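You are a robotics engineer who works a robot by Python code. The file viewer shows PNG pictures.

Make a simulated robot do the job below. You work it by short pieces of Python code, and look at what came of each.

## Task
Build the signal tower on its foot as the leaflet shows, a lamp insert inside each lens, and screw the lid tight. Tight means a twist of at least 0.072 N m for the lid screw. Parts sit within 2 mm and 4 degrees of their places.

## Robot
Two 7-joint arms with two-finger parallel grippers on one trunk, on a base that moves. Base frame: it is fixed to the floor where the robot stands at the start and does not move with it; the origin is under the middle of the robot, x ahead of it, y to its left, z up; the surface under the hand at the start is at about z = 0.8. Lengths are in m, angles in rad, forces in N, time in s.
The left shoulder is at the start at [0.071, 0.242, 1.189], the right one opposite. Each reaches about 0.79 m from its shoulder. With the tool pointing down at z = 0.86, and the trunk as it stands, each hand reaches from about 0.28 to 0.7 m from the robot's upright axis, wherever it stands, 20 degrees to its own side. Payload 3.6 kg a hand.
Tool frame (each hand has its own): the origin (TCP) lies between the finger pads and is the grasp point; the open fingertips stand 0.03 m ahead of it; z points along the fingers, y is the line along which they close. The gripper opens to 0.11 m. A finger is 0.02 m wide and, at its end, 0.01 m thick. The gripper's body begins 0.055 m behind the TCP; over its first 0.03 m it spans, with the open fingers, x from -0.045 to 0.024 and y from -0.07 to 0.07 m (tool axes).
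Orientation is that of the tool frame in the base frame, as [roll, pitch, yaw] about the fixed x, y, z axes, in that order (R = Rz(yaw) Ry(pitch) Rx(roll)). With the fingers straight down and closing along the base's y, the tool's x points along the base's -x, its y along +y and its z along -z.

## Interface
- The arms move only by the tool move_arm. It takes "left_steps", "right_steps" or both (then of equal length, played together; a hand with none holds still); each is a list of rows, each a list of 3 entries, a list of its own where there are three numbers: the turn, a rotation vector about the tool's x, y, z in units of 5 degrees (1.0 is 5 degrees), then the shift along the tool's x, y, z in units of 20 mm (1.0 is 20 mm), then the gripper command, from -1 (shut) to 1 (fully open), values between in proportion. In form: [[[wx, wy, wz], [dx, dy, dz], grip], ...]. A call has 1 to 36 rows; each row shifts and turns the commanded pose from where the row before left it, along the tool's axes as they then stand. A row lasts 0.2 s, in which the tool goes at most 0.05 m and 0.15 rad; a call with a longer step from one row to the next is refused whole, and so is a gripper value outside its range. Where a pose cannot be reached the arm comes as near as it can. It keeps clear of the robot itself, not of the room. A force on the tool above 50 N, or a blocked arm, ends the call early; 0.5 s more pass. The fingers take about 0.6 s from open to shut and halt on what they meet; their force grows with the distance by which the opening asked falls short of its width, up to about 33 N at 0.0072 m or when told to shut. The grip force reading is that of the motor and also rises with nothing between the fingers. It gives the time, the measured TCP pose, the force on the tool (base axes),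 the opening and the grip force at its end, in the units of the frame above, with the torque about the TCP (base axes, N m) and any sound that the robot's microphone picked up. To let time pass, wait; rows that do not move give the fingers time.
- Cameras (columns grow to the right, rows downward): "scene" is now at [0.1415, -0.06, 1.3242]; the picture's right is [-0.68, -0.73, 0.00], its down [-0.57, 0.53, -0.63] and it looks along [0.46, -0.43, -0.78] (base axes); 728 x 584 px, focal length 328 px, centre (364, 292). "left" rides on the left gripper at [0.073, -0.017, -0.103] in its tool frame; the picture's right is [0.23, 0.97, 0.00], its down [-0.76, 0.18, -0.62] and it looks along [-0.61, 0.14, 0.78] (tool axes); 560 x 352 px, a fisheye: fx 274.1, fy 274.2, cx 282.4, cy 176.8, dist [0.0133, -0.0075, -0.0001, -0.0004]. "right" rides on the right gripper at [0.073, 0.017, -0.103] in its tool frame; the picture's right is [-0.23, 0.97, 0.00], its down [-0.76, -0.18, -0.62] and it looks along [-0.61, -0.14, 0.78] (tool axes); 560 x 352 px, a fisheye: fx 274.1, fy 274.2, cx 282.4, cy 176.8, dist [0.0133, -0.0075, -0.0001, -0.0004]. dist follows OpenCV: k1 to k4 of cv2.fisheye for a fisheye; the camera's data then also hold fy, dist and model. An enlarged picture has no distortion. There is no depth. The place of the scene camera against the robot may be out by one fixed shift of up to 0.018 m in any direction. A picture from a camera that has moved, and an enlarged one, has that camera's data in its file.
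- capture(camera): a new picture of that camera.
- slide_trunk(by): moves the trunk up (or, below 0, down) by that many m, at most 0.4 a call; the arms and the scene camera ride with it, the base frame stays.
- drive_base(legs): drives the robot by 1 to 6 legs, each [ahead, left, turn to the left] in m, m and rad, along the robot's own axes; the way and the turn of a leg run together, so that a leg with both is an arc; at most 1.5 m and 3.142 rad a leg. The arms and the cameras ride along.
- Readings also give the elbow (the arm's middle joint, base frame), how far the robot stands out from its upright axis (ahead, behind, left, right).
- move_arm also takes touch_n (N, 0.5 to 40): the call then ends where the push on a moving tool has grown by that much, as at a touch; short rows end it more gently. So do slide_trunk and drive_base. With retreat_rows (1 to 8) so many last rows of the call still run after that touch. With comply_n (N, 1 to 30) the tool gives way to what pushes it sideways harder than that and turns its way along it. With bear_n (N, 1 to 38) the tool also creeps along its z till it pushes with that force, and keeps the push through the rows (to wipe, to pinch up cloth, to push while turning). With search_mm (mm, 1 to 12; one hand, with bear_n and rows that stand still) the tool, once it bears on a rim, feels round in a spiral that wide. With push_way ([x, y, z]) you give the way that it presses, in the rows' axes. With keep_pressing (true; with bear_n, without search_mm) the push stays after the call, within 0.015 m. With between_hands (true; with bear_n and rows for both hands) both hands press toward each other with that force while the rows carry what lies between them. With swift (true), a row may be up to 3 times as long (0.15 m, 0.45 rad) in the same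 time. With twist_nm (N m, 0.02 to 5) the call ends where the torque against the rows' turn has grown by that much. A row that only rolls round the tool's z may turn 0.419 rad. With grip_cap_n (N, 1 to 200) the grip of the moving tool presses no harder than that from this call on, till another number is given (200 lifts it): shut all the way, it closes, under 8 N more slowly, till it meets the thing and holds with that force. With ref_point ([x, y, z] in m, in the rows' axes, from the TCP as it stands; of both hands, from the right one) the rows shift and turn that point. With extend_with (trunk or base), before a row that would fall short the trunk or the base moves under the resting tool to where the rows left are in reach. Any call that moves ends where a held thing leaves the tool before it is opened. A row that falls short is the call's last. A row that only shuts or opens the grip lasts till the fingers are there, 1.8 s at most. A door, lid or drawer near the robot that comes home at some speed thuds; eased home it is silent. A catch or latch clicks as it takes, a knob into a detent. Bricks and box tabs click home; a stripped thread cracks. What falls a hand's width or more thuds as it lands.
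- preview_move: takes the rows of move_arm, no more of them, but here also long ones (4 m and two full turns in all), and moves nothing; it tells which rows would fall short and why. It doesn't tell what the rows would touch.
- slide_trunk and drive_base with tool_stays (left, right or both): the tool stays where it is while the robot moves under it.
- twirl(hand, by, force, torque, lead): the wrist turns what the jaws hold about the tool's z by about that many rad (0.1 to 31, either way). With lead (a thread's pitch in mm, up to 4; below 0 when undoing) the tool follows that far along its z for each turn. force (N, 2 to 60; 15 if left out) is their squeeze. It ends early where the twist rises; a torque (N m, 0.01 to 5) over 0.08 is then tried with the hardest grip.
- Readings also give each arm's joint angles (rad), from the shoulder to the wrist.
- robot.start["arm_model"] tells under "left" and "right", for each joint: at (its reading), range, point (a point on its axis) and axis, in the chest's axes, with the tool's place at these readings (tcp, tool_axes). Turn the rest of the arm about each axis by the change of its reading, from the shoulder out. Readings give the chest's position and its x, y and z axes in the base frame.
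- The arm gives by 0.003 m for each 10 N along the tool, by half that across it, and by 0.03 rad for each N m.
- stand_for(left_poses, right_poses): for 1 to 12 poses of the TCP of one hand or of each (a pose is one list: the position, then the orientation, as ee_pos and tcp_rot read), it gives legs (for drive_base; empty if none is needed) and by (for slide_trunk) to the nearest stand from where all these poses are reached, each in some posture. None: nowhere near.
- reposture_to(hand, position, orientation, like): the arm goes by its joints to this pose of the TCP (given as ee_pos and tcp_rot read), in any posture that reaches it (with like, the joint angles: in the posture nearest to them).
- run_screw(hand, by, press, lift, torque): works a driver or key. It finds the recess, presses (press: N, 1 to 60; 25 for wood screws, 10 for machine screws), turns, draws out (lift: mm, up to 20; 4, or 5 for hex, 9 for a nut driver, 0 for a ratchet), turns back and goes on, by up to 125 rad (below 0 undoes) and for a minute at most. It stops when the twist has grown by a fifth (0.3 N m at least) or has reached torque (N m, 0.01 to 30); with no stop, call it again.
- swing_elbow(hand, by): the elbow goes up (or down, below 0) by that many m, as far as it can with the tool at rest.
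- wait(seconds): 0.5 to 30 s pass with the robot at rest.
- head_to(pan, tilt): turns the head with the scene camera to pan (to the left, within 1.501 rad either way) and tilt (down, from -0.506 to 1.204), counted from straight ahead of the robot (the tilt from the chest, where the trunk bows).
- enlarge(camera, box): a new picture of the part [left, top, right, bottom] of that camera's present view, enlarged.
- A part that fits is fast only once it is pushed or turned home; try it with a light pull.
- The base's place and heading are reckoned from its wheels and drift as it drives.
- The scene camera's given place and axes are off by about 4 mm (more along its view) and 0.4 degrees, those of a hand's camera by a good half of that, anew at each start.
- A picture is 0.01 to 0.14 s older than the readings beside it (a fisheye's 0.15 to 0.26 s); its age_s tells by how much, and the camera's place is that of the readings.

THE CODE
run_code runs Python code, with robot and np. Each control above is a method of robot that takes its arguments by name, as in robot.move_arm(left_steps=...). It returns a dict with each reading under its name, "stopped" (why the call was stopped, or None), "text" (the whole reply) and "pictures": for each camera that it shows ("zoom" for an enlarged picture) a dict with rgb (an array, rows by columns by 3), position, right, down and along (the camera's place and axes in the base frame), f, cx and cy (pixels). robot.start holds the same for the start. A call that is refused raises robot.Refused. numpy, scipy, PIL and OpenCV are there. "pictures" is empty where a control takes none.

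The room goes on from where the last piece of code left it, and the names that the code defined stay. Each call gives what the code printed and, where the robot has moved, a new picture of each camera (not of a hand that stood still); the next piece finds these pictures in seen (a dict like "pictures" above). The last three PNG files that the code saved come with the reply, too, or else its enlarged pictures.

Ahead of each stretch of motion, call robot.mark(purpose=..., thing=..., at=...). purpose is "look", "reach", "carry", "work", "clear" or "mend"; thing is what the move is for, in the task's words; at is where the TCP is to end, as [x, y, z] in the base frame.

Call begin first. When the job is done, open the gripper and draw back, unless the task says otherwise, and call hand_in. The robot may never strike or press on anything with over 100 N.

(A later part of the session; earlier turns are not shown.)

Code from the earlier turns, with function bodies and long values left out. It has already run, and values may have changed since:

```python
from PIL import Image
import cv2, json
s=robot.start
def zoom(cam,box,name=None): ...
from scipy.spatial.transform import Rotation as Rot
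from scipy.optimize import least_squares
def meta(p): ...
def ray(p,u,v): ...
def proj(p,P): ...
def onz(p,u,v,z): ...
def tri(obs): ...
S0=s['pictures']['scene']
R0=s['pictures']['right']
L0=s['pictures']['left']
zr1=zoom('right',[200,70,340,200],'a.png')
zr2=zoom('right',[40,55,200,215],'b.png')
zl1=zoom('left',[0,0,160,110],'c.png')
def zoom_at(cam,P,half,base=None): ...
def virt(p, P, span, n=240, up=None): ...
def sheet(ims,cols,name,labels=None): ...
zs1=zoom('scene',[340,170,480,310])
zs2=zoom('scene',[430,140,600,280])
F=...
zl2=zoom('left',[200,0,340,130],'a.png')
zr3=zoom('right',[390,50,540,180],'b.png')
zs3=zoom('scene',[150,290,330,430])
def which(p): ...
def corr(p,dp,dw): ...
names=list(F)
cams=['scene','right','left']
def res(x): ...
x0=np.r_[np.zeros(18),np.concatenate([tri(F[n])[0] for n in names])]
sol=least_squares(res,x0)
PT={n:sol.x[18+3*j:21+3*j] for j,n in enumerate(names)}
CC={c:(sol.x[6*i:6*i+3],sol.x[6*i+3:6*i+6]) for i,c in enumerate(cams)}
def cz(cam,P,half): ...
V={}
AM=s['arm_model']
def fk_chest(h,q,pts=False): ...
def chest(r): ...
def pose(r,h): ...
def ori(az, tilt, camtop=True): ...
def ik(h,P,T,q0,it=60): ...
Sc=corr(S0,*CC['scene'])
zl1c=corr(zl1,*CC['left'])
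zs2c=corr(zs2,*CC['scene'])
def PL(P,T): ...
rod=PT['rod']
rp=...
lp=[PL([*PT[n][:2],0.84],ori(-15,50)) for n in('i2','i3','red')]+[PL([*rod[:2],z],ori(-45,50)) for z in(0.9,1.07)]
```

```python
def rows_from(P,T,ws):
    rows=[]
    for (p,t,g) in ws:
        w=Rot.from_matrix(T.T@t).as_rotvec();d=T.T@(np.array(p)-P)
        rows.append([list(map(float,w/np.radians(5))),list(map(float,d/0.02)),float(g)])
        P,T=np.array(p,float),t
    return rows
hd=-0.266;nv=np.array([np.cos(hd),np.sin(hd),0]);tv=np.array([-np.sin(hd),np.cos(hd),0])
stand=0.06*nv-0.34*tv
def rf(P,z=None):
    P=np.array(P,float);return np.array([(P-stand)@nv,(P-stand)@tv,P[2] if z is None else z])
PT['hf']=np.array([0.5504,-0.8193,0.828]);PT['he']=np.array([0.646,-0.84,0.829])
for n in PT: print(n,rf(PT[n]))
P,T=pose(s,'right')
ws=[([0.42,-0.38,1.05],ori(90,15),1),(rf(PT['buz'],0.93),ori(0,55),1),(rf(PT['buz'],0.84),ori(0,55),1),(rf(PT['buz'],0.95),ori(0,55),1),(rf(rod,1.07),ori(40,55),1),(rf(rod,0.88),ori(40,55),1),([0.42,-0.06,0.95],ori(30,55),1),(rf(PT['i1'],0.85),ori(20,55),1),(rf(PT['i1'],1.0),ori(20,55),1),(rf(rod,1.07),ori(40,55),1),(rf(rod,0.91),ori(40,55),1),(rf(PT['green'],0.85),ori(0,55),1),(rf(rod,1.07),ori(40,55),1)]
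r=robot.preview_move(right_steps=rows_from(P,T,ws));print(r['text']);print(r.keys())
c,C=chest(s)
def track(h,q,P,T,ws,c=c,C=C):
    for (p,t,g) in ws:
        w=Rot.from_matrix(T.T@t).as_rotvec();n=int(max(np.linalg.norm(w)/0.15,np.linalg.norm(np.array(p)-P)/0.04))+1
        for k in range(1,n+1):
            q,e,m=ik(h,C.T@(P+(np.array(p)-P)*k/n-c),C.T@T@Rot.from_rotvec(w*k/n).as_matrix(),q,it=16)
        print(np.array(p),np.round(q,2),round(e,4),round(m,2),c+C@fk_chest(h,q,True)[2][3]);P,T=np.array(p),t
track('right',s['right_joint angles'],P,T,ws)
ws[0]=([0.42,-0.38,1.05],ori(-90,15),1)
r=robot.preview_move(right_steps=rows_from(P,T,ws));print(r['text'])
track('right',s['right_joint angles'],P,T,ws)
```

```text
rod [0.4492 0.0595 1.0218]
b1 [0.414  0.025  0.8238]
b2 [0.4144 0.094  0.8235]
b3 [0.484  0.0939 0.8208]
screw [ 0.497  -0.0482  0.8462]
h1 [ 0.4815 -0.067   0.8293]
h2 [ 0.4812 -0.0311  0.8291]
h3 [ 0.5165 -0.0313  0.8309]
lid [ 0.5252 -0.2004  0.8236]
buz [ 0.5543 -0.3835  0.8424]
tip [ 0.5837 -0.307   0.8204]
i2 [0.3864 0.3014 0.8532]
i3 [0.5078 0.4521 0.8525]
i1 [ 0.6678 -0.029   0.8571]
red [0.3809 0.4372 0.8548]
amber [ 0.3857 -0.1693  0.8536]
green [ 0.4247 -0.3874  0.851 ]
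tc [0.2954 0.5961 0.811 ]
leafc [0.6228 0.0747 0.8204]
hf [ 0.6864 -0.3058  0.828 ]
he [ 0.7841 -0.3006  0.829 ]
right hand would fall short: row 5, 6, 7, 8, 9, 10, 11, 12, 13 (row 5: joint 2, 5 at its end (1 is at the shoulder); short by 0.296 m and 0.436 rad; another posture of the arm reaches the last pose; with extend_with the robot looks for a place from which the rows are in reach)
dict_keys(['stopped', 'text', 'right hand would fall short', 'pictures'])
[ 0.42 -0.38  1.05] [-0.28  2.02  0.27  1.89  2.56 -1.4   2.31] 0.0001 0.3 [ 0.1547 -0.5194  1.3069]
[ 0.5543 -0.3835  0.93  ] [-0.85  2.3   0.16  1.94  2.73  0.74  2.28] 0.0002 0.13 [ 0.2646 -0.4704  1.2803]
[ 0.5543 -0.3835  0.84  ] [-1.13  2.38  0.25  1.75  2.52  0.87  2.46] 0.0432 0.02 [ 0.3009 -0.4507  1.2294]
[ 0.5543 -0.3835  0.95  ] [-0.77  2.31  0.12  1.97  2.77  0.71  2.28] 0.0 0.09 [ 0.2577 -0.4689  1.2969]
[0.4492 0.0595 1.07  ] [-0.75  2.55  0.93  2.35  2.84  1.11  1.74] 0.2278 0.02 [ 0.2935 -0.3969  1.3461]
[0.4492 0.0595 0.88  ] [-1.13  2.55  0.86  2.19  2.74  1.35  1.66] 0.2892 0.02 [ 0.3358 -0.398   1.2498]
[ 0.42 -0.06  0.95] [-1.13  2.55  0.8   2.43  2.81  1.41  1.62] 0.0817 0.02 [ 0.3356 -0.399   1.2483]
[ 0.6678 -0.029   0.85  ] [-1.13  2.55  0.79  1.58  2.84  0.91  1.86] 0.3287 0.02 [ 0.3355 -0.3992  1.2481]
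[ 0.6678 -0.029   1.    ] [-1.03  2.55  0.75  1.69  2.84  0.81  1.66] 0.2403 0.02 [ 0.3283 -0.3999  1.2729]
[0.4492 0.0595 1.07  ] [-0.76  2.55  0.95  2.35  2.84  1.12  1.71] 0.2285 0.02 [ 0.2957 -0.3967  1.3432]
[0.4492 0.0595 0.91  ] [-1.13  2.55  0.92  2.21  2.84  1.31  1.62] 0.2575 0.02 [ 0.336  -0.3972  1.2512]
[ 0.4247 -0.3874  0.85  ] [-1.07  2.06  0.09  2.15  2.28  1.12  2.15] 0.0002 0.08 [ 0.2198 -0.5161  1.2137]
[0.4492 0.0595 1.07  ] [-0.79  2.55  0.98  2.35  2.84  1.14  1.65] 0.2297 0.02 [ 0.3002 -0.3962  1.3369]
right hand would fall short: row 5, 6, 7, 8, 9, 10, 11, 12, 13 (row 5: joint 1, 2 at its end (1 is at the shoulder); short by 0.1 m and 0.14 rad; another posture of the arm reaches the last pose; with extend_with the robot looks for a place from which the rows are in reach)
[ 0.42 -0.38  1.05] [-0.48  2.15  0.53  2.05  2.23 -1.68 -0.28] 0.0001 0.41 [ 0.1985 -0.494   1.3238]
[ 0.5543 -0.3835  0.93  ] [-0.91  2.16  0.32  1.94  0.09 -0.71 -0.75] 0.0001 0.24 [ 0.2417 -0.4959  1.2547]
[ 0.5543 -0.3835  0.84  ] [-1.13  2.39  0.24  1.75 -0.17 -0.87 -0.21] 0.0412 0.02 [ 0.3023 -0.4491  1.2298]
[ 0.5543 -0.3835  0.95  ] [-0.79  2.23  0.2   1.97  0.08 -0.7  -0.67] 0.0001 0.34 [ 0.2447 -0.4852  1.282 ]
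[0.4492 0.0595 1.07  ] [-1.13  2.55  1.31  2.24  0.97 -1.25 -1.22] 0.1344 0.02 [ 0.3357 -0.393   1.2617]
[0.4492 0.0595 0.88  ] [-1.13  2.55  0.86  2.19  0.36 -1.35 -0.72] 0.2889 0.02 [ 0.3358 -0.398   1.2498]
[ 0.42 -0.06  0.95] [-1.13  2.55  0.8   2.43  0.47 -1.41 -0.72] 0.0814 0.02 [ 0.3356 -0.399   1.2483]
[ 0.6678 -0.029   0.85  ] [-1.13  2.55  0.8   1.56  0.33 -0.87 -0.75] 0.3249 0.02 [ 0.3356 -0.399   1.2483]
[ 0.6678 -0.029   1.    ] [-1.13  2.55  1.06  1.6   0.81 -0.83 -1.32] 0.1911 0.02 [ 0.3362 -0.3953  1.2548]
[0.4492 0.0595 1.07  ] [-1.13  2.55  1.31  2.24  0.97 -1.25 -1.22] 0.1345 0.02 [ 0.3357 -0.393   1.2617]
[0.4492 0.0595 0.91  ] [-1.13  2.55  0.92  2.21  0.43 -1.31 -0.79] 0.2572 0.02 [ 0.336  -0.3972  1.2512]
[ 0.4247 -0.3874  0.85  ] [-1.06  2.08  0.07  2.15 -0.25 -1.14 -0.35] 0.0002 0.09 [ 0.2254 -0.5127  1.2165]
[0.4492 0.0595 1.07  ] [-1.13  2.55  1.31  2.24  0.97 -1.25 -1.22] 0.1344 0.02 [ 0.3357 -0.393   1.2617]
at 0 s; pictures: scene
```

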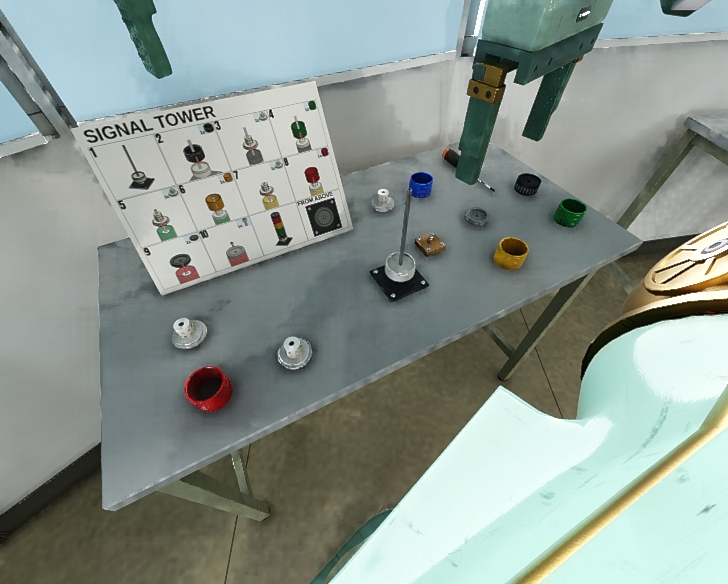

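```python
rng=np.random.default_rng(0)
def iks(h,P,T,n=40,c=c,C=C):
    rg=np.array(AM[h]['range']);out=[]
    for k in range(n):
        q,e,m=ik(h,C.T@(np.array(P)-c),C.T@T,rng.uniform(rg[:,0],rg[:,1]),it=120)
        if e<1e-3 and all(np.abs(q-o[0]).max()>0.5 for o in out): out.append((q,m))
    out.sort(key=lambda o:-o[1]);return out
P1=rf(PT['buz'],0.95)-[0.05,0,0];T1=ori(0,55)
so=iks('right',P1,T1)
for q,m in so: print(np.round(q,2),round(m,2),c+C@fk_chest('right',q,True)[2][3])
seq=ws[2:]+[(rf(PT['amber'],0.86),ori(40,20),1),(rf(rod,1.07),ori(70,20),1),(rf(PT['lid'],0.85),ori(70,0),1),(rf(rod,1.07),ori(90,0),1),(rf(PT['screw'],0.87),ori(90,0),1),(rf(rod,1.07),ori(90,0),1),(rf(PT['hf'],0.845),ori(0,30),1),([0.45,-0.05,1.15],ori(60,100),1)]
for q,m in so[:3]:
    print();track('right',q,P1,T1,seq)
```

```text
[ 1.06  1.44 -1.33  2.15  0.5  -0.85 -1.59] 0.37 [ 0.1291 -0.547   1.153 ]
[ 0.37  1.36 -0.57  2.15  0.6  -0.9  -1.79] 0.37 [ 0.1134 -0.5427  1.1149]
[-0.7   1.99  0.18  2.15  0.16 -0.78 -0.92] 0.37 [ 0.1889 -0.5241  1.2553]
[-0.66  2.21  0.01  2.15  2.7   0.82  2.18] 0.16 [ 0.2263 -0.4908  1.2983]
[ 0.55 -0.29  0.78  2.15  2.73  1.9  -1.41] 0.11 [ 0.2106 -0.1725  0.9171]
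[ 1.95 -0.33  2.31  2.15  0.05 -1.62  1.38] 0.07 [ 0.3693 -0.1597  1.2414]

[ 0.5543 -0.3835  0.84  ] [ 0.89  1.16 -1.33  1.75  0.19 -0.67 -1.51] 0.0 0.77 [ 0.179  -0.5158  1.0834]
[ 0.5543 -0.3835  0.95  ] [ 1.11  1.31 -1.31  1.97  0.62 -0.83 -1.73] 0.0 0.54 [ 0.164  -0.5354  1.1343]
[0.4492 0.0595 1.07  ] [ 1.44  0.35 -1.36  2.19  1.06 -1.6  -1.57] 0.0 0.32 [ 0.365  -0.3206  1.1143]
[0.4492 0.0595 0.88  ] [ 1.07  0.38 -1.58  1.96  0.41 -1.2  -1.67] 0.0 0.56 [ 0.3113 -0.3289  1.0078]
[ 0.42 -0.06  0.95] [ 1.03  0.72 -1.43  2.41  0.57 -1.51 -1.55] 0.0001 0.11 [ 0.2702 -0.4258  1.0325]
[ 0.6678 -0.029   0.85  ] [ 1.18  0.26 -1.47  1.19  0.46 -0.78 -1.84] 0.0001 0.66 [ 0.339  -0.2937  1.0351]
[ 0.6678 -0.029   1.    ] [ 1.43  0.36 -1.41  1.47  0.85 -1.1  -1.86] 0.0 0.76 [ 0.3626 -0.3242  1.1091]
[0.4492 0.0595 1.07  ] [ 1.51  0.36 -1.42  2.19  1.06 -1.56 -1.53] 0.0 0.32 [ 0.368  -0.3237  1.1315]
[0.4492 0.0595 0.91  ] [ 1.15  0.38 -1.59  2.02  0.51 -1.27 -1.63] 0.0 0.49 [ 0.3254 -0.3299  1.0288]
[ 0.4247 -0.3874  0.85  ] [ 0.57  1.46 -1.27  2.15 -0.14 -0.83 -1.11] 0.0 0.36 [ 0.1053 -0.548   1.1356]
[0.4492 0.0595 1.07  ] [ 1.38  0.33 -1.3   2.19  1.06 -1.65 -1.61] 0.0 0.32 [ 0.361  -0.3164  1.0967]
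[ 0.3857 -0.1693  0.86  ] [ 1.14  0.97 -1.5   2.27  1.24 -1.41 -2.06] 0.0 0.24 [ 0.2411 -0.4813  1.0809]
[0.4492 0.0595 1.07  ] [ 1.65  0.21 -1.31  1.74  2.01 -1.8  -2.29] 0.0001 0.61 [ 0.3821 -0.2784  1.1761]
[ 0.5252 -0.2004  0.85  ] [ 1.14  0.59 -1.17  1.5   1.72 -1.93 -2.93] 0.0002 0.08 [ 0.3077 -0.3915  1.0488]
[0.4492 0.0595 1.07  ] [ 1.74  0.01 -1.37  1.45  2.36 -2.21 -2.49] 0.0001 0.41 [ 0.3833 -0.2168  1.203 ]
[ 0.497  -0.0482  0.87  ] [ 1.21  0.26 -1.27  1.47  1.75 -2.05 -2.92] 0.0002 0.09 [ 0.3454 -0.2947  1.0471]
[0.4492 0.0595 1.07  ] [ 1.73  0.01 -1.37  1.45  2.36 -2.22 -2.48] 0.0001 0.41 [ 0.3834 -0.2164  1.2012]
[ 0.6864 -0.3058  0.845 ] [ 1.22  0.58 -1.22  1.01  1.25 -1.09 -2.36] 0.0001 0.64 [ 0.3198 -0.388   1.0673]
[ 0.45 -0.05  1.15] [ 1.03  0.92 -1.08  2.31 -0.16 -0.24 -1.67] 0.0001 0.2 [ 0.2429 -0.4738  1.0681]

[ 0.5543 -0.3835  0.84  ] [ 0.54  1.08 -0.85  1.75  0.34 -0.69 -1.84] 0.0 0.77 [ 0.1535 -0.5057  1.0426]
[ 0.5543 -0.3835  0.95  ] [ 0.79  1.27 -0.93  1.97  0.68 -0.88 -1.86] 0.0 0.54 [ 0.155  -0.532   1.1077]
[0.4492 0.0595 1.07  ] [ 1.4   0.34 -1.31  2.19  1.06 -1.64 -1.6 ] 0.0 0.32 [ 0.3621 -0.3175  1.1009]
[0.4492 0.0595 0.88  ] [ 1.05  0.38 -1.56  1.96  0.41 -1.21 -1.7 ] 0.0 0.56 [ 0.3074 -0.3289  1.0028]
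[ 0.42 -0.06  0.95] [ 1.01  0.72 -1.41  2.41  0.57 -1.51 -1.57] 0.0001 0.11 [ 0.2679 -0.4253  1.0291]
[ 0.6678 -0.029   0.85  ] [ 1.18  0.26 -1.46  1.19  0.46 -0.78 -1.85] 0.0001 0.66 [ 0.3385 -0.2936  1.0342]
[ 0.6678 -0.029   1.    ] [ 1.43  0.36 -1.41  1.47  0.85 -1.1  -1.86] 0.0 0.76 [ 0.3624 -0.3241  1.1083]
[0.4492 0.0595 1.07  ] [ 1.51  0.36 -1.41  2.19  1.06 -1.56 -1.54] 0.0 0.32 [ 0.3679 -0.3236  1.131 ]
[0.4492 0.0595 0.91  ] [ 1.15  0.38 -1.59  2.02  0.51 -1.27 -1.63] 0.0 0.49 [ 0.3253 -0.3299  1.0286]
[ 0.4247 -0.3874  0.85  ] [ 0.58  1.46 -1.28  2.15 -0.14 -0.83 -1.11] 0.0 0.36 [ 0.1054 -0.548   1.1356]
[0.4492 0.0595 1.07  ] [ 1.38  0.33 -1.3   2.19  1.06 -1.65 -1.61] 0.0 0.32 [ 0.3611 -0.3165  1.0968]
[ 0.3857 -0.1693  0.86  ] [ 1.14  0.97 -1.5   2.27  1.24 -1.41 -2.06] 0.0 0.24 [ 0.2411 -0.4813  1.081 ]
[0.4492 0.0595 1.07  ] [ 1.65  0.21 -1.31  1.74  2.01 -1.8  -2.29] 0.0001 0.61 [ 0.3821 -0.2784  1.1761]
[ 0.5252 -0.2004  0.85  ] [ 1.14  0.59 -1.17  1.5   1.72 -1.93 -2.93] 0.0002 0.08 [ 0.3077 -0.3915  1.0488]
[0.4492 0.0595 1.07  ] [ 1.74  0.01 -1.37  1.45  2.36 -2.21 -2.49] 0.0001 0.41 [ 0.3833 -0.2168  1.203 ]
[ 0.497  -0.0482  0.87  ] [ 1.21  0.26 -1.27  1.47  1.75 -2.05 -2.92] 0.0002 0.09 [ 0.3454 -0.2947  1.0471]
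[0.4492 0.0595 1.07  ] [ 1.73  0.01 -1.37  1.45  2.36 -2.22 -2.48] 0.0001 0.41 [ 0.3834 -0.2164  1.2012]
[ 0.6864 -0.3058  0.845 ] [ 1.22  0.58 -1.22  1.01  1.25 -1.09 -2.36] 0.0001 0.64 [ 0.3198 -0.388   1.0673]
[ 0.45 -0.05  1.15] [ 1.03  0.92 -1.08  2.31 -0.16 -0.24 -1.67] 0.0001 0.2 [ 0.2429 -0.4738  1.0681]

[ 0.5543 -0.3835  0.84  ] [-1.13  2.39  0.24  1.75 -0.17 -0.87 -0.21] 0.0409 0.02 [ 0.3026 -0.4488  1.2299]
[ 0.5543 -0.3835  0.95  ] [-0.79  2.23  0.2   1.97  0.08 -0.7  -0.66] 0.0001 0.34 [ 0.2447 -0.4852  1.2821]
[0.4492 0.0595 1.07  ] [-1.13  2.55  1.31  2.24  0.97 -1.25 -1.22] 0.1344 0.02 [ 0.3357 -0.393   1.2617]
[0.4492 0.0595 0.88  ] [-1.13  2.55  0.86  2.19  0.36 -1.35 -0.72] 0.2889 0.02 [ 0.3358 -0.398   1.2498]
[ 0.42 -0.06  0.95] [-1.13  2.55  0.8   2.43  0.47 -1.41 -0.72] 0.0814 0.02 [ 0.3356 -0.399   1.2483]
[ 0.6678 -0.029   0.85  ] [-1.13  2.55  0.8   1.56  0.33 -0.87 -0.75] 0.3249 0.02 [ 0.3356 -0.399   1.2483]
[ 0.6678 -0.029   1.    ] [-1.13  2.55  1.06  1.6   0.81 -0.83 -1.32] 0.1911 0.02 [ 0.3362 -0.3953  1.2548]
[0.4492 0.0595 1.07  ] [-1.13  2.55  1.31  2.24  0.97 -1.25 -1.22] 0.1345 0.02 [ 0.3357 -0.393   1.2617]
[0.4492 0.0595 0.91  ] [-1.13  2.55  0.92  2.21  0.43 -1.31 -0.79] 0.2572 0.02 [ 0.336  -0.3972  1.2512]
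[ 0.4247 -0.3874  0.85  ] [-1.06  2.08  0.07  2.15 -0.25 -1.14 -0.35] 0.0002 0.09 [ 0.2254 -0.5127  1.2165]
[0.4492 0.0595 1.07  ] [-1.13  2.55  1.31  2.24  0.97 -1.25 -1.22] 0.1344 0.02 [ 0.3357 -0.393   1.2617]
[ 0.3857 -0.1693  0.86  ] [-1.12  2.51  0.58  2.27  0.92 -0.77 -1.62] 0.0001 0.03 [ 0.3269 -0.4136  1.2454]
[0.4492 0.0595 1.07  ] [-1.13  2.55  1.44  1.84  2.07 -1.32 -2.43] 0.1673 0.02 [ 0.335  -0.3924  1.2654]
[ 0.5252 -0.2004  0.85  ] [-1.13  2.55  0.88  1.54  2.04 -1.1  -2.98] 0.1301 0.02 [ 0.3359 -0.3978  1.2502]
[0.4492 0.0595 1.07  ] [-1.13  2.55  1.47  1.69  2.38 -1.76 -2.62] 0.2427 0.02 [ 0.3349 -0.3923  1.2662]
[ 0.497  -0.0482  0.87  ] [-1.13  2.55  1.04  1.64  1.99 -1.21 -2.98] 0.2235 0.02 [ 0.3362 -0.3955  1.2544]
[0.4492 0.0595 1.07  ] [-1.13  2.55  1.47  1.69  2.38 -1.76 -2.62] 0.2427 0.02 [ 0.3349 -0.3923  1.2661]
[ 0.6864 -0.3058  0.845 ] [-1.13  2.55  0.59  1.13  1.81 -0.42 -2.25] 0.1589 0.02 [ 0.3342 -0.4029  1.2438]
[ 0.45 -0.05  1.15] [-0.92  2.4   0.69  2.31 -0.86 -1.03 -0.13] 0.0001 0.16 [ 0.2947 -0.4379  1.2875]
at 0 s; pictures: none, as the robot has not moved
```

```python
x0_,y0_,h0=s['robot x, y, heading']
th=hd-h0
d=Rot.from_euler('z',-h0).apply(stand-[x0_,y0_,0])[:2]
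Vm=np.array([[np.sin(th)/th,-(1-np.cos(th))/th],[(1-np.cos(th))/th,np.sin(th)/th]])
al=np.linalg.solve(Vm,d);print(al,th)
pr=pose(s,'right')[0]
robot.mark(purpose='reach',thing='signal tower parts and foot',at=list(map(float,stand+Rot.from_euler('z',hd).apply(pr))))
r=robot.drive_base(legs=[[float(al[0]),float(al[1]),float(th)]]);print(r['text'])
r=robot.head_to(pan=-0.05,tilt=0.8);print(r['text'])
last=r
```

```text
[ 0.0132 -0.3469] -0.261
time_s: 3.1
left_ee_pos: [0.3467, -0.5175, 1.2664]
left_tcp_rot: [3.139, -0.002, 2.88]
left_wrist_force: [0.7, 0.3, -0.4]
left_wrist_torque: [0.01, 0.0, -0.02]
left_grip_width: 0.1099
left_grip_force: 0.0
left_joint angles: [2.449, -0.038, -1.66, 1.216, -1.574, 2.129, -2.599]
left_elbow: [0.3148, -0.2331, 1.3938]
right_ee_pos: [0.1483, -0.7905, 1.1613]
right_tcp_rot: [-3.141, -0.002, 2.88]
right_wrist_force: [-0.3, -0.2, -0.7]
right_wrist_torque: [-0.04, 0.02, -0.01]
right_grip_width: 0.1101
right_grip_force: 0.1
right_joint angles: [0.56, 2.238, -0.134, 2.288, 2.782, -1.717, 1.0]
right_elbow: [-0.1383, -0.8284, 1.3774]
trunk travel left (down, up): [-0.305, 0.459]
robot x, y, heading: [-0.0308, -0.3503, -0.261]
stands out: [0.464, 0.288, 0.296, 0.568]
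chest position: [0.0206, -0.3647, 1.1911]
chest axes: [[0.9555, -0.2573, -0.144], [0.2601, 0.9656, 0.0008], [0.1388, -0.0382, 0.9896]]
head pan, tilt: [-0.749, 0.894]
time_s: 4.6
left_ee_pos: [0.3462, -0.5156, 1.266]
left_tcp_rot: [3.141, 0.0, 2.88]
left_wrist_force: [0.9, -0.9, -0.1]
left_wrist_torque: [0.04, -0.01, 0.02]
left_grip_width: 0.1099
left_grip_force: 0.2
left_joint angles: [2.449, -0.038, -1.66, 1.216, -1.574, 2.129, -2.599]
left_elbow: [0.3148, -0.2331, 1.3938]
right_ee_pos: [0.1488, -0.7895, 1.1598]
right_tcp_rot: [-3.141, -0.001, 2.88]
right_wrist_force: [-0.2, 0.5, -0.7]
right_wrist_torque: [0.03, 0.0, 0.02]
right_grip_width: 0.1101
right_grip_force: 0.2
right_joint angles: [0.562, 2.239, -0.134, 2.288, 2.782, -1.717, 1.0]
right_elbow: [-0.1383, -0.8284, 1.3774]
trunk travel left (down, up): [-0.305, 0.459]
robot x, y, heading: [-0.0307, -0.35, -0.261]
stands out: [0.463, 0.288, 0.297, 0.568]
chest position: [0.0203, -0.3647, 1.1923]
chest axes: [[0.9556, -0.2573, -0.1437], [0.26, 0.9656, 0.0002], [0.1388, -0.0376, 0.9896]]
head pan, tilt: [-0.051, 0.798]
at 5 s; pictures: scene, right, left
```

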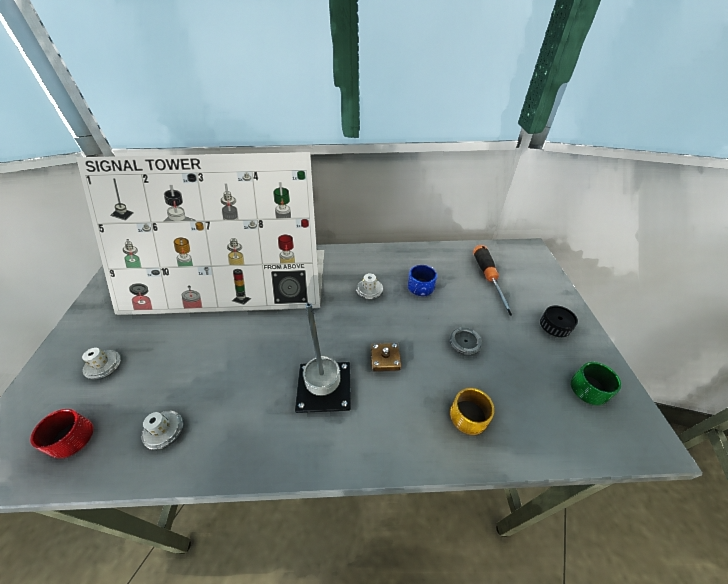

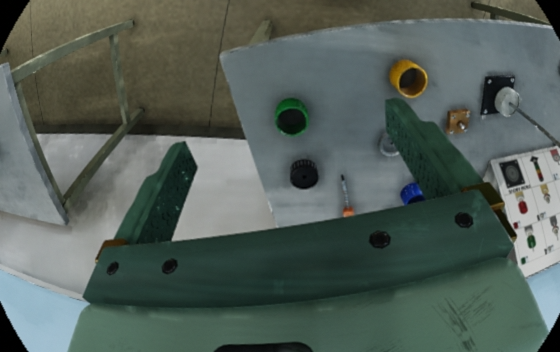

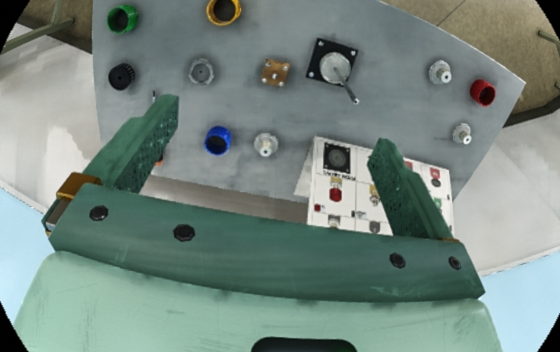

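```python
from scipy.ndimage import map_coordinates,gaussian_filter
from scipy.optimize import minimize
cur=dict(seen)
def ortho(p,P,span,n=200):
    g=(np.arange(n)-(n-1)/2)*span/n
    # picture up = nv, right = -tv
    X=np.array(P)+(-g[None,:,None])*tv+(-g[:,None,None])*nv
    m=proj(p,X.reshape(-1,3)).reshape(n,n,2).astype(np.float32)-.5
    return cv2.remap(p['rgb'],m[...,0],m[...,1],cv2.INTER_CUBIC)
def findc(p,P,rs,search=0.008,chan=None,arc=None,n=240,span=None,gain=1,fixs=False):
    # rs: list of (radius, polarity): +1 brighter outside, -1 darker outside, 0 either
    R=max(r_ for r_,_ in rs);span=span or 2*(R+search)*1.15
    im=ortho(p,P,span,n);k=n/span
    g=im.astype(float).mean(2) if chan is None else chan(im.astype(float))
    g=gaussian_filter(g,1.2);gy,gx=np.gradient(g)
    a=np.linspace(0,2*np.pi,72,endpoint=False) if arc is None else np.radians(arc)
    ca,sa=np.cos(a),np.sin(a)
    def sc(cx,cy,s_=1.):
        cx=np.asarray(cx)[...,None];cy=np.asarray(cy)[...,None];t=0
        for r_,pol in rs:
            xs=cx+r_*k*s_*ca;ys=cy+r_*k*s_*sa
            v=map_coordinates(gx,[ys,xs],order=1)*ca+map_coordinates(gy,[ys,xs],order=1)*sa
            v=np.abs(v) if pol==0 else v*pol
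            t=t+(np.sign(v)*np.sqrt(np.abs(v)+.3)).mean(-1)
        return t
    gs=np.linspace(-search*k,search*k,61)+(n-1)/2
    X,Y=np.meshgrid(gs,gs);S_=sc(X,Y);i=np.unravel_index(S_.argmax(),S_.shape)
    x0=np.array([X[i],Y[i],0])
    o=minimize(lambda x:-sc(x[0],x[1],1+(0 if fixs else x[2]/(R*k))),x0,method='Nelder-Mead',options=dict(initial_simplex=np.vstack([x0,x0+np.eye(3)*1.5]))).x
    s_=1+(0 if fixs else o[2]/(R*k))
    Q=np.array(P)-(o[0]-(n-1)/2)/k*tv-(o[1]-(n-1)/2)/k*nv
    v=np.clip(im.astype(float)*gain,0,255).astype(np.uint8).copy()
    for r_,_ in rs:
        for aa in a[::3]: cv2.circle(v,(int(round(o[0]+r_*k*s_*np.cos(aa))),int(round(o[1]+r_*k*s_*np.sin(aa)))),1,(255,0,255),-1)
    return Q,s_,v
SP={'rod':[(0.0025,1),(0.004,0)],'lid':[(0.003,1)],'buz':[(0.0046,1)],'i1':[(0.0046,1)],'i2':[(0.0046,1)],'i3':[(0.0046,1)],
    'red':[(0.025,1),(0.028,0)],'amber':[(0.025,1),(0.028,0)],'green':[(0.025,1),(0.028,0)],'screw':[(0.004,-1)],'b1':[(0.004,-1)],'b2':[(0.004,-1)],'h1':[(0.004,-1)],'h2':[(0.004,-1)]}
OB=[];ims=[];lb=[]
Rh=Rot.from_euler('z',-0.256).as_matrix()
for cam,ns in [('scene',list(SP)),('left',[n for n in SP if n!='amber']),('right',['rod','buz','green','amber','screw','b1','h1','h2'])]:
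    dp=Rh@CC[cam][0]
    for n in ns:
        p=zoom_at(cam,PT[n]-dp,45);pc=corr(p,dp,np.zeros(3))
        Q,s_,v=findc(pc,PT[n],SP[n],0.012,gain=2.5 if n=='buz' else 1)
        OB.append(dict(cam=cam,view=0,name=n,p=meta(p),uv=proj(pc,Q)[0],r=last));ims.append(v);lb.append(f'{len(OB)-1} {cam} {n} {s_:.2f}')
sheet(ims,7,'a.png',lb)
```

```text
at 5 s; pictures: a.png
```

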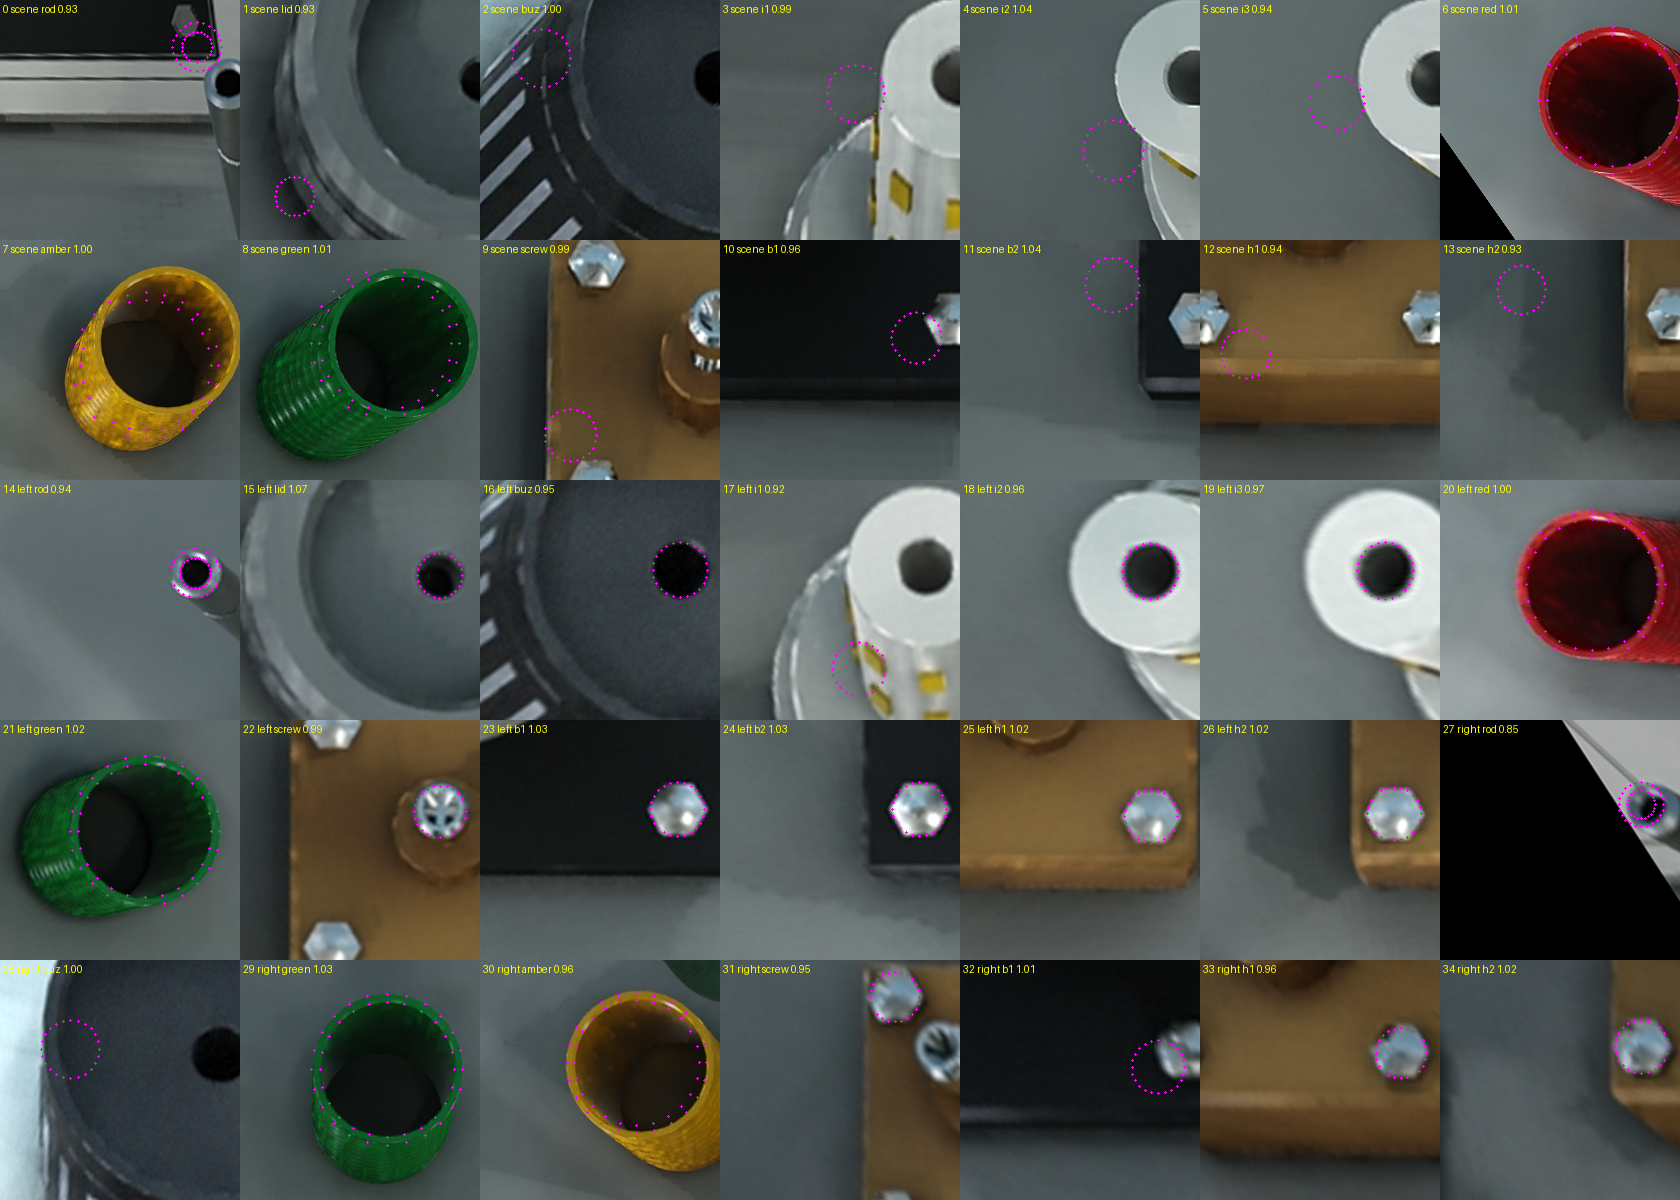

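```python
PT0=dict(PT)
PT={n:v+0.005*nv-0.013*tv for n,v in PT0.items()}
OB=[];ims=[];lb=[]
for cam,ns in [('scene',list(SP)),('left',[n for n in SP if n!='amber']),('right',['rod','buz','green','amber','screw','b1','h1','h2'])]:
    dp=Rh@CC[cam][0]+((0.006*tv-0.002*nv) if cam=='scene' else 0)
    for n in ns:
        p=zoom_at(cam,PT[n]-dp,45);pc=corr(p,dp,np.zeros(3))
        Q,s_,v=findc(pc,PT[n],SP[n],0.004,gain=2.5 if n=='buz' else 1)
        OB.append(dict(cam=cam,view=1,name=n,p=meta(p),uv=proj(pc,Q)[0],sig=0.0008 if n not in('red','amber','green') else 0.0015));ims.append(v);lb.append(f'{len(OB)-1} {cam} {n} {s_:.2f}')
sheet(ims,7,'a.png',lb)
OB0=[dict(cam=which(p),view=0,name=n,p=meta(p),uv=(u,v),sig=0.0013 if n not in('tc','red','amber','green','leafc','tip') else 0.003) for n in F for p,u,v in F[n]]
def camM(p): return np.stack([p['right'],p['down'],p['along']],1)
def capply(p,cam,cal,view=1):
    M=camM(p);x=cal[cam];dp=M@x[:3]
    if cam=='scene': dp=dp+(Rh@cal['shift'] if view else cal['shift'])+cal['shiftw']
    return corr(p,dp,M@x[3:6])
def bundle(obs,P0,verbose=True):
    ns=sorted({o['name'] for o in obs});vs=sorted({(o['cam'],o['view']) for o in obs})
    def unpack(x):
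        cal={c_:x[6*i:6*i+6] for i,c_ in enumerate(cams)};cal['shift']=x[18:21];cal['shiftw']=x[21:24]
        dr=x[24:27];vn={v:x[27+6*i:33+6*i] for i,v in enumerate(vs)};k=27+6*len(vs)
        return cal,dr,vn,{n:x[k+3*j:k+3*j+3] for j,n in enumerate(ns)}
    O=np.array([ray(o['p'],*o['uv'])[0] for o in obs]);D=np.array([ray(o['p'],*o['uv'])[1] for o in obs]);M=np.array([camM(o['p']) for o in obs])
    ci=np.array([cams.index(o['cam']) for o in obs]);vi=np.array([vs.index((o['cam'],o['view'])) for o in obs]);ni=np.array([ns.index(o['name']) for o in obs])
    v0=np.array([o['view']==0 for o in obs]);sg=np.array([o['sig'] for o in obs]);k=27+6*len(vs)
    def res(x,raw=False):
        cx=x[:18].reshape(3,6)[ci];vn=x[27:k].reshape(-1,6);P=x[k:].reshape(-1,3)[ni].copy()
        P[v0]=Rot.from_euler('z',x[26]).apply(P[v0]-stand)+stand+[x[24],x[25],0] if v0.any() else P[v0]
        o=O+np.einsum('nij,nj->ni',M,cx[:,:3])+vn[vi,:3]
        o=o+(ci==0)[:,None]*(np.where(v0[:,None],x[18:21],Rh@x[18:21])+x[21:24])
        d=D+np.cross(np.einsum('nij,nj->ni',M,cx[:,3:])+vn[vi,3:],D)
        e=P-o;L=np.linalg.norm(e,axis=1)[:,None];rr=np.cross(e/L,d)
        if raw: return np.linalg.norm(rr*L,axis=1)*1000
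        pr=np.r_[[.003]*3,[.005]*3,[.0017]*3,[.003]*3,[.0017]*3,[.003]*3,[.008]*3,[.004]*3,.02,.02,.02]
        return np.r_[(rr/sg[:,None]).ravel(),x[:27]/pr,(vn/np.r_[[.0005]*3,[.001]*3]).ravel(),(x[k:]-x00[k:])/0.05]
    x00=np.r_[np.zeros(k),np.concatenate([P0[n] for n in ns])]
    so=least_squares(res,x00,loss='soft_l1',f_scale=2,x_scale=0.001)
    cal,dr,vn,Pn=unpack(so.x);cov=np.linalg.inv(so.jac.T@so.jac);sd=np.sqrt(np.diag(cov))
    if verbose:
        print('cost',so.cost,len(obs));print({a:np.round(b*1000,1) for a,b in cal.items()},dr)
        e=res(so.x,True);print('worst',[(obs[i]['cam'],obs[i]['view'],obs[i]['name'],round(e[i],1)) for i in np.argsort(-e)[:6]])
        for j,n in enumerate(ns): print(n,Pn[n],np.round(sd[k+3*j:k+3*j+3]*1000,1))
    return cal,vn,Pn
CAL,VN,Pn=bundle(OB0+OB,PT);PT.update(Pn)
```

```text
cost 21.23042895628329 86
{'scene': array([-1.4, -1. ,  2. , -3.4, -3.8,  2.4]), 'right': array([ 0. , -0. , -0.5,  1.1,  0.5, -0.1]), 'left': array([-0.1,  0.1,  0.1, -0.1,  0.2,  0.5]), 'shift': array([ 1.9, -1.1, -7.3]), 'shiftw': array([ 1.6,  0.1, -1.7])} [-0.0016  0.0124  0.0021]
worst [('left', 0, 'h2', np.float64(2.7)), ('left', 0, 'tip', np.float64(2.4)), ('left', 0, 'tc', np.float64(2.0)), ('left', 0, 'h1', np.float64(1.8)), ('right', 0, 'amber', np.float64(1.8)), ('scene', 0, 'tc', np.float64(1.7))]
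amber [ 0.2981 -0.623   0.8516] [1.9 1.6 3.8]
b1 [ 0.3764 -0.4416  0.8214] [2.2 2.  3.9]
b2 [ 0.3948 -0.3752  0.8217] [2.3 2.4 3.9]
b3 [ 0.4617 -0.3933  0.82  ] [2.8 2.4 4.2]
buz [ 0.404  -0.8755  0.8395] [2.5 2.4 3.9]
green [ 0.277  -0.839   0.8522] [1.9 2.2 3.9]
h1 [ 0.4159 -0.5472  0.8299] [2.4 1.7 3.8]
h2 [ 0.4254 -0.513   0.8299] [2.5 1.8 3.8]
h3 [ 0.4599 -0.5229  0.83  ] [2.8 2.1 4.2]
i1 [ 0.6084 -0.5627  0.8542] [3.7 1.8 3.8]
i2 [ 0.4225 -0.1671  0.8525] [2.5 3.6 3.7]
i3 [ 0.579  -0.0539  0.853 ] [3.5 4.4 3.8]
leafc [ 0.5907 -0.4487  0.8195] [5.9 3.2 6.7]
lid [ 0.423  -0.6879  0.8227] [2.5 1.8 4.1]
red [ 0.4542 -0.0345  0.8529] [2.9 4.6 4.1]
rod [ 0.4189 -0.4174  1.0214] [2.3 2.1 2.5]
screw [ 0.4373 -0.5348  0.8441] [2.5 1.7 3.7]
tc [0.4129 0.142  0.8101] [3.4 6.4 6. ]
tip [ 0.4517 -0.8068  0.8193] [4.4 8.3 8. ]
at 5 s; pictures: a.png
```

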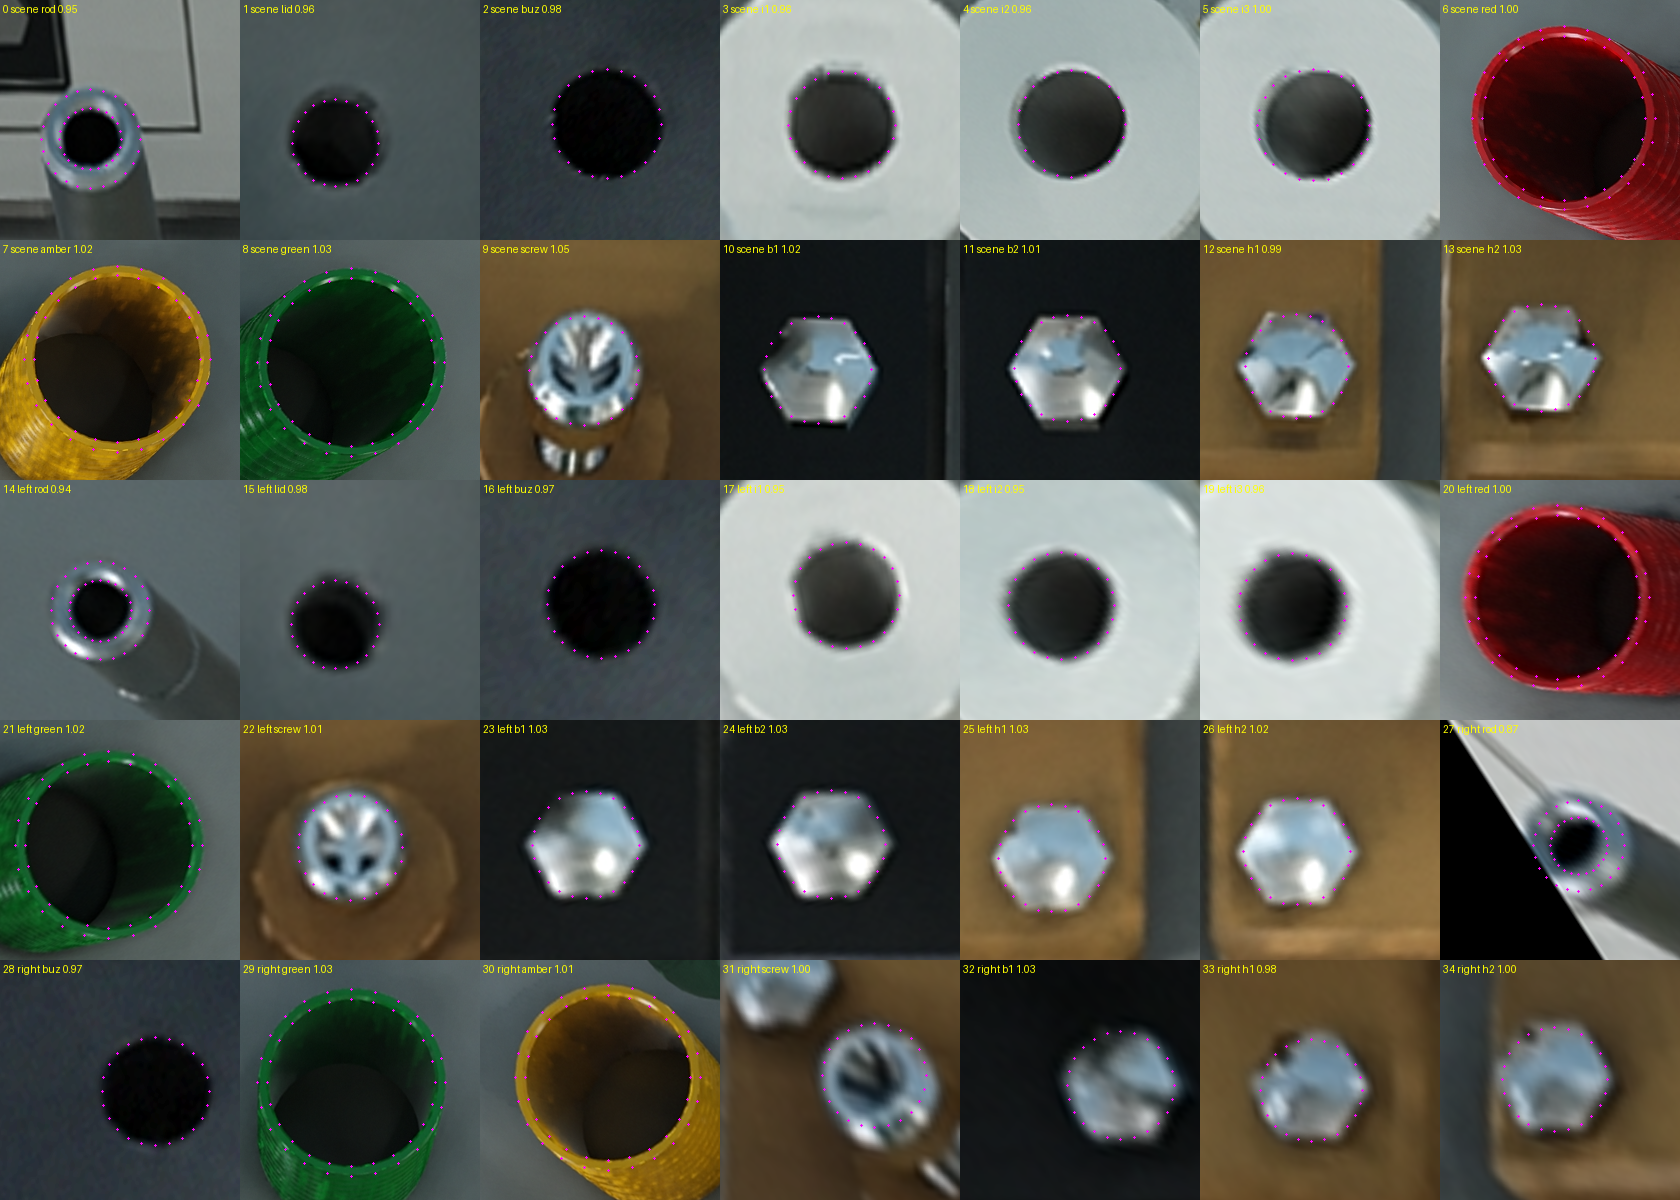

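```python
HD=np.degrees(hd)
def fl(x): return [float(a) for a in x]
def mark(pu,th,at): robot.mark(purpose=pu,thing=th,at=fl(at))
Tb=ori(HD+0,55)
P1=np.array([*PT['buz'][:2],0.945])-0.045*nv
mark('reach','black buzzer ring',[*PT['buz'][:2],0.842])
r=robot.reposture_to(hand='right',position=fl(P1),orientation=fl(Rot.from_matrix(Tb).as_euler('xyz')),like=[0.95,1.25,-1.2,2.1,0.55,-0.85,-1.7])
print(r['text']);last=r
CMD={'right':(P1.copy(),Tb.copy()),'left':pose(r,'left')};GR={'right':1.,'left':1.}
print(P1,Rot.from_matrix(Tb).as_euler('xyz'))
```

```text
time_s: 8.3
left_ee_pos: [0.3463, -0.5157, 1.266]
left_tcp_rot: [3.141, -0.002, 2.88]
left_wrist_force: [-0.6, -0.6, 0.0]
left_wrist_torque: [0.0, 0.03, 0.0]
left_grip_width: 0.1099
left_grip_force: 0.1
left_joint angles: [2.449, -0.037, -1.66, 1.216, -1.574, 2.128, -2.599]
left_elbow: [0.3148, -0.2331, 1.3938]
right_ee_pos: [0.36, -0.8635, 0.9452]
right_tcp_rot: [3.138, -0.962, -0.265]
right_wrist_force: [-0.2, -0.9, -0.1]
right_wrist_torque: [0.0, 0.0, 0.02]
right_grip_width: 0.1101
right_grip_force: 0.0
right_joint angles: [0.799, 1.428, -1.063, 2.107, 0.518, -0.819, -1.663]
right_elbow: [-0.052, -0.9093, 1.1429]
trunk travel left (down, up): [-0.305, 0.459]
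robot x, y, heading: [-0.0307, -0.35, -0.261]
stands out: [0.541, 0.288, 0.297, 0.616]
chest position: [0.0203, -0.3648, 1.1925]
chest axes: [[0.9556, -0.2573, -0.1436], [0.26, 0.9656, 0.0003], [0.1386, -0.0376, 0.9896]]
head pan, tilt: [-0.051, 0.798]
[ 0.3606 -0.8637  0.945 ] [ 3.1416 -0.9599 -0.266 ]
at 8 s; pictures: scene, right
```

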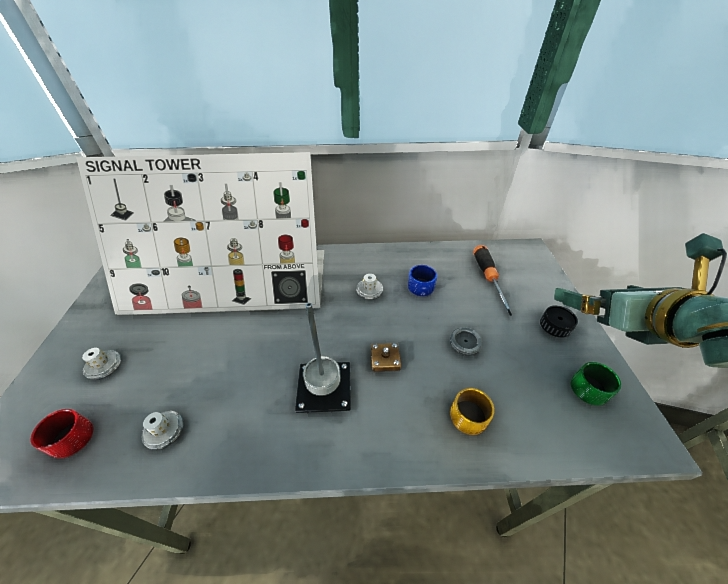

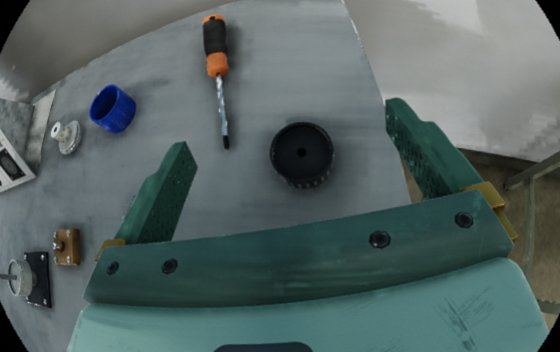

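```python
cur.update(seen)
VIEW=[1]
def observe(cam,ns,search=0.004,name='a.png',newview=True,half=45):
    if newview: VIEW[0]+=1
    ims=[];lb=[];out=[]
    for n in ns:
        b=capply(cur[cam],cam,CAL)
        R=max(a for a,_ in SP[n])+search;hf=int(max(half,1.25*b['f']*R/np.linalg.norm(PT[n]-b['position'])))
        p=zoom_at(cam,PT[n],min(hf,170),base=b);pc=capply(p,cam,CAL)
        Q,s_,v=findc(pc,PT[n],SP[n],search,gain=2.5 if n=='buz' else 1)
        out.append(dict(cam=cam,view=VIEW[0],name=n,p=meta(p),uv=proj(pc,Q)[0],sig=0.001 if n not in('red','amber','green','screw') else 0.002));ims.append(v);lb.append(f'{len(out)-1} {cam} {n} {s_:.3f}')
        print(n,Q,np.round((Q-PT[n])*1000,1),round(s_,3))
    sheet(ims,min(5,len(ims)),name,lb);return out
o=observe('right',['buz','i1','h1'])
CAL,VN,Pn=bundle(OB0+OB+o,PT)
def draw(p,polys,name=None,gain=1):
    im=np.clip(p['rgb']*float(gain),0,255).astype(np.uint8).copy()
    for pts in polys:
        for u,v in proj(p,np.array(pts)):
            if abs(u)<5000 and abs(v)<5000: cv2.circle(im,(int(u),int(v)),1,(255,0,255),-1)
    if name: Image.fromarray(im).save(name)
    return im
def circ(Cc,R,n=36):
    a=np.linspace(0,2*np.pi,n,endpoint=False);return np.array(Cc)+R*np.stack([np.cos(a),np.sin(a),0*a],1)
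p=capply(zoom('scene',[548,220,728,364]),'scene',CAL)
P,T=pose(last,'right');g=P+0.012*T[:,2]
draw(p,[[g+[0,0,z] for z in np.arange(0,0.16,0.005)],[P+T@[0.073,0.017,-0.103]],[P+T[:,2]*z for z in np.arange(-0.2,0.031,0.01)]],'b.png')
p=capply(zoom('scene',[270,290,410,420]),'scene',CAL);rd=Pn['rod']
draw(p,[[[*rd[:2],z] for z in np.arange(0.82,1.025,0.01)],circ([*rd[:2],0.862],0.028)],'c.png')
```

```text
buz [ 0.4046 -0.8797  0.8395] [ 0.6 -4.2  0. ] 0.974
i1 [ 0.6064 -0.5595  0.8542] [-2.   3.2  0. ] 0.973
h1 [ 0.4142 -0.5489  0.8299] [-1.8 -1.7  0. ] 1.013
cost 33.45757405434621 89
{'scene': array([-1.2, -1.7,  2.6, -4.6, -5.6,  2.3]), 'right': array([-1.8,  0.3, -0.4,  1.3,  2. ,  1.6]), 'left': array([-1.3,  0.1,  0.2,  0.4,  1.5, -0.3]), 'shift': array([ 1.2, -2.1, -7.1]), 'shiftw': array([ 2. , -0.5, -1.7])} [-0.0012  0.013   0.001 ]
worst [('left', 0, 'tip', np.float64(2.8)), ('left', 0, 'h2', np.float64(2.5)), ('left', 0, 'tc', np.float64(2.1)), ('scene', 0, 'tc', np.float64(1.8)), ('right', 0, 'amber', np.float64(1.8)), ('left', 0, 'b1', np.float64(1.7))]
amber [ 0.2982 -0.6239  0.8512] [1.2 1.1 2.5]
b1 [ 0.3761 -0.4423  0.8217] [1.3 1.6 2.3]
b2 [ 0.3944 -0.3759  0.8223] [1.4 1.9 2.3]
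b3 [ 0.4612 -0.3939  0.8207] [1.7 1.9 2.7]
buz [ 0.406  -0.8782  0.8366] [1.4 0.7 2.6]
green [ 0.2776 -0.8407  0.8504] [1.1 1.  2.8]
h1 [ 0.4159 -0.5478  0.8299] [1.2 1.3 2.1]
h2 [ 0.4254 -0.5136  0.8299] [1.4 1.4 2.3]
h3 [ 0.4597 -0.5233  0.8303] [1.7 1.8 2.8]
i1 [ 0.6063 -0.562   0.8561] [1.9 1.4 2.1]
i2 [ 0.4215 -0.1682  0.8536] [1.6 2.6 2.2]
i3 [ 0.5774 -0.0549  0.8542] [2.1 3.1 2.4]
leafc [ 0.5904 -0.449   0.8198] [5.1 3.  5.9]
lid [ 0.4233 -0.6884  0.8224] [1.5 1.1 2.7]
red [ 0.4528 -0.0359  0.8543] [2.  3.3 2.8]
rod [ 0.4185 -0.4183  1.0218] [1.3 1.6 1.6]
screw [ 0.4374 -0.5354  0.8439] [1.4 1.3 2.2]
tc [0.4111 0.1399 0.8125] [2.7 4.6 4.9]
tip [ 0.452 -0.807  0.819] [3.7 8.  7.2]
at 8 s; pictures: a.png, b.png, c.png
```

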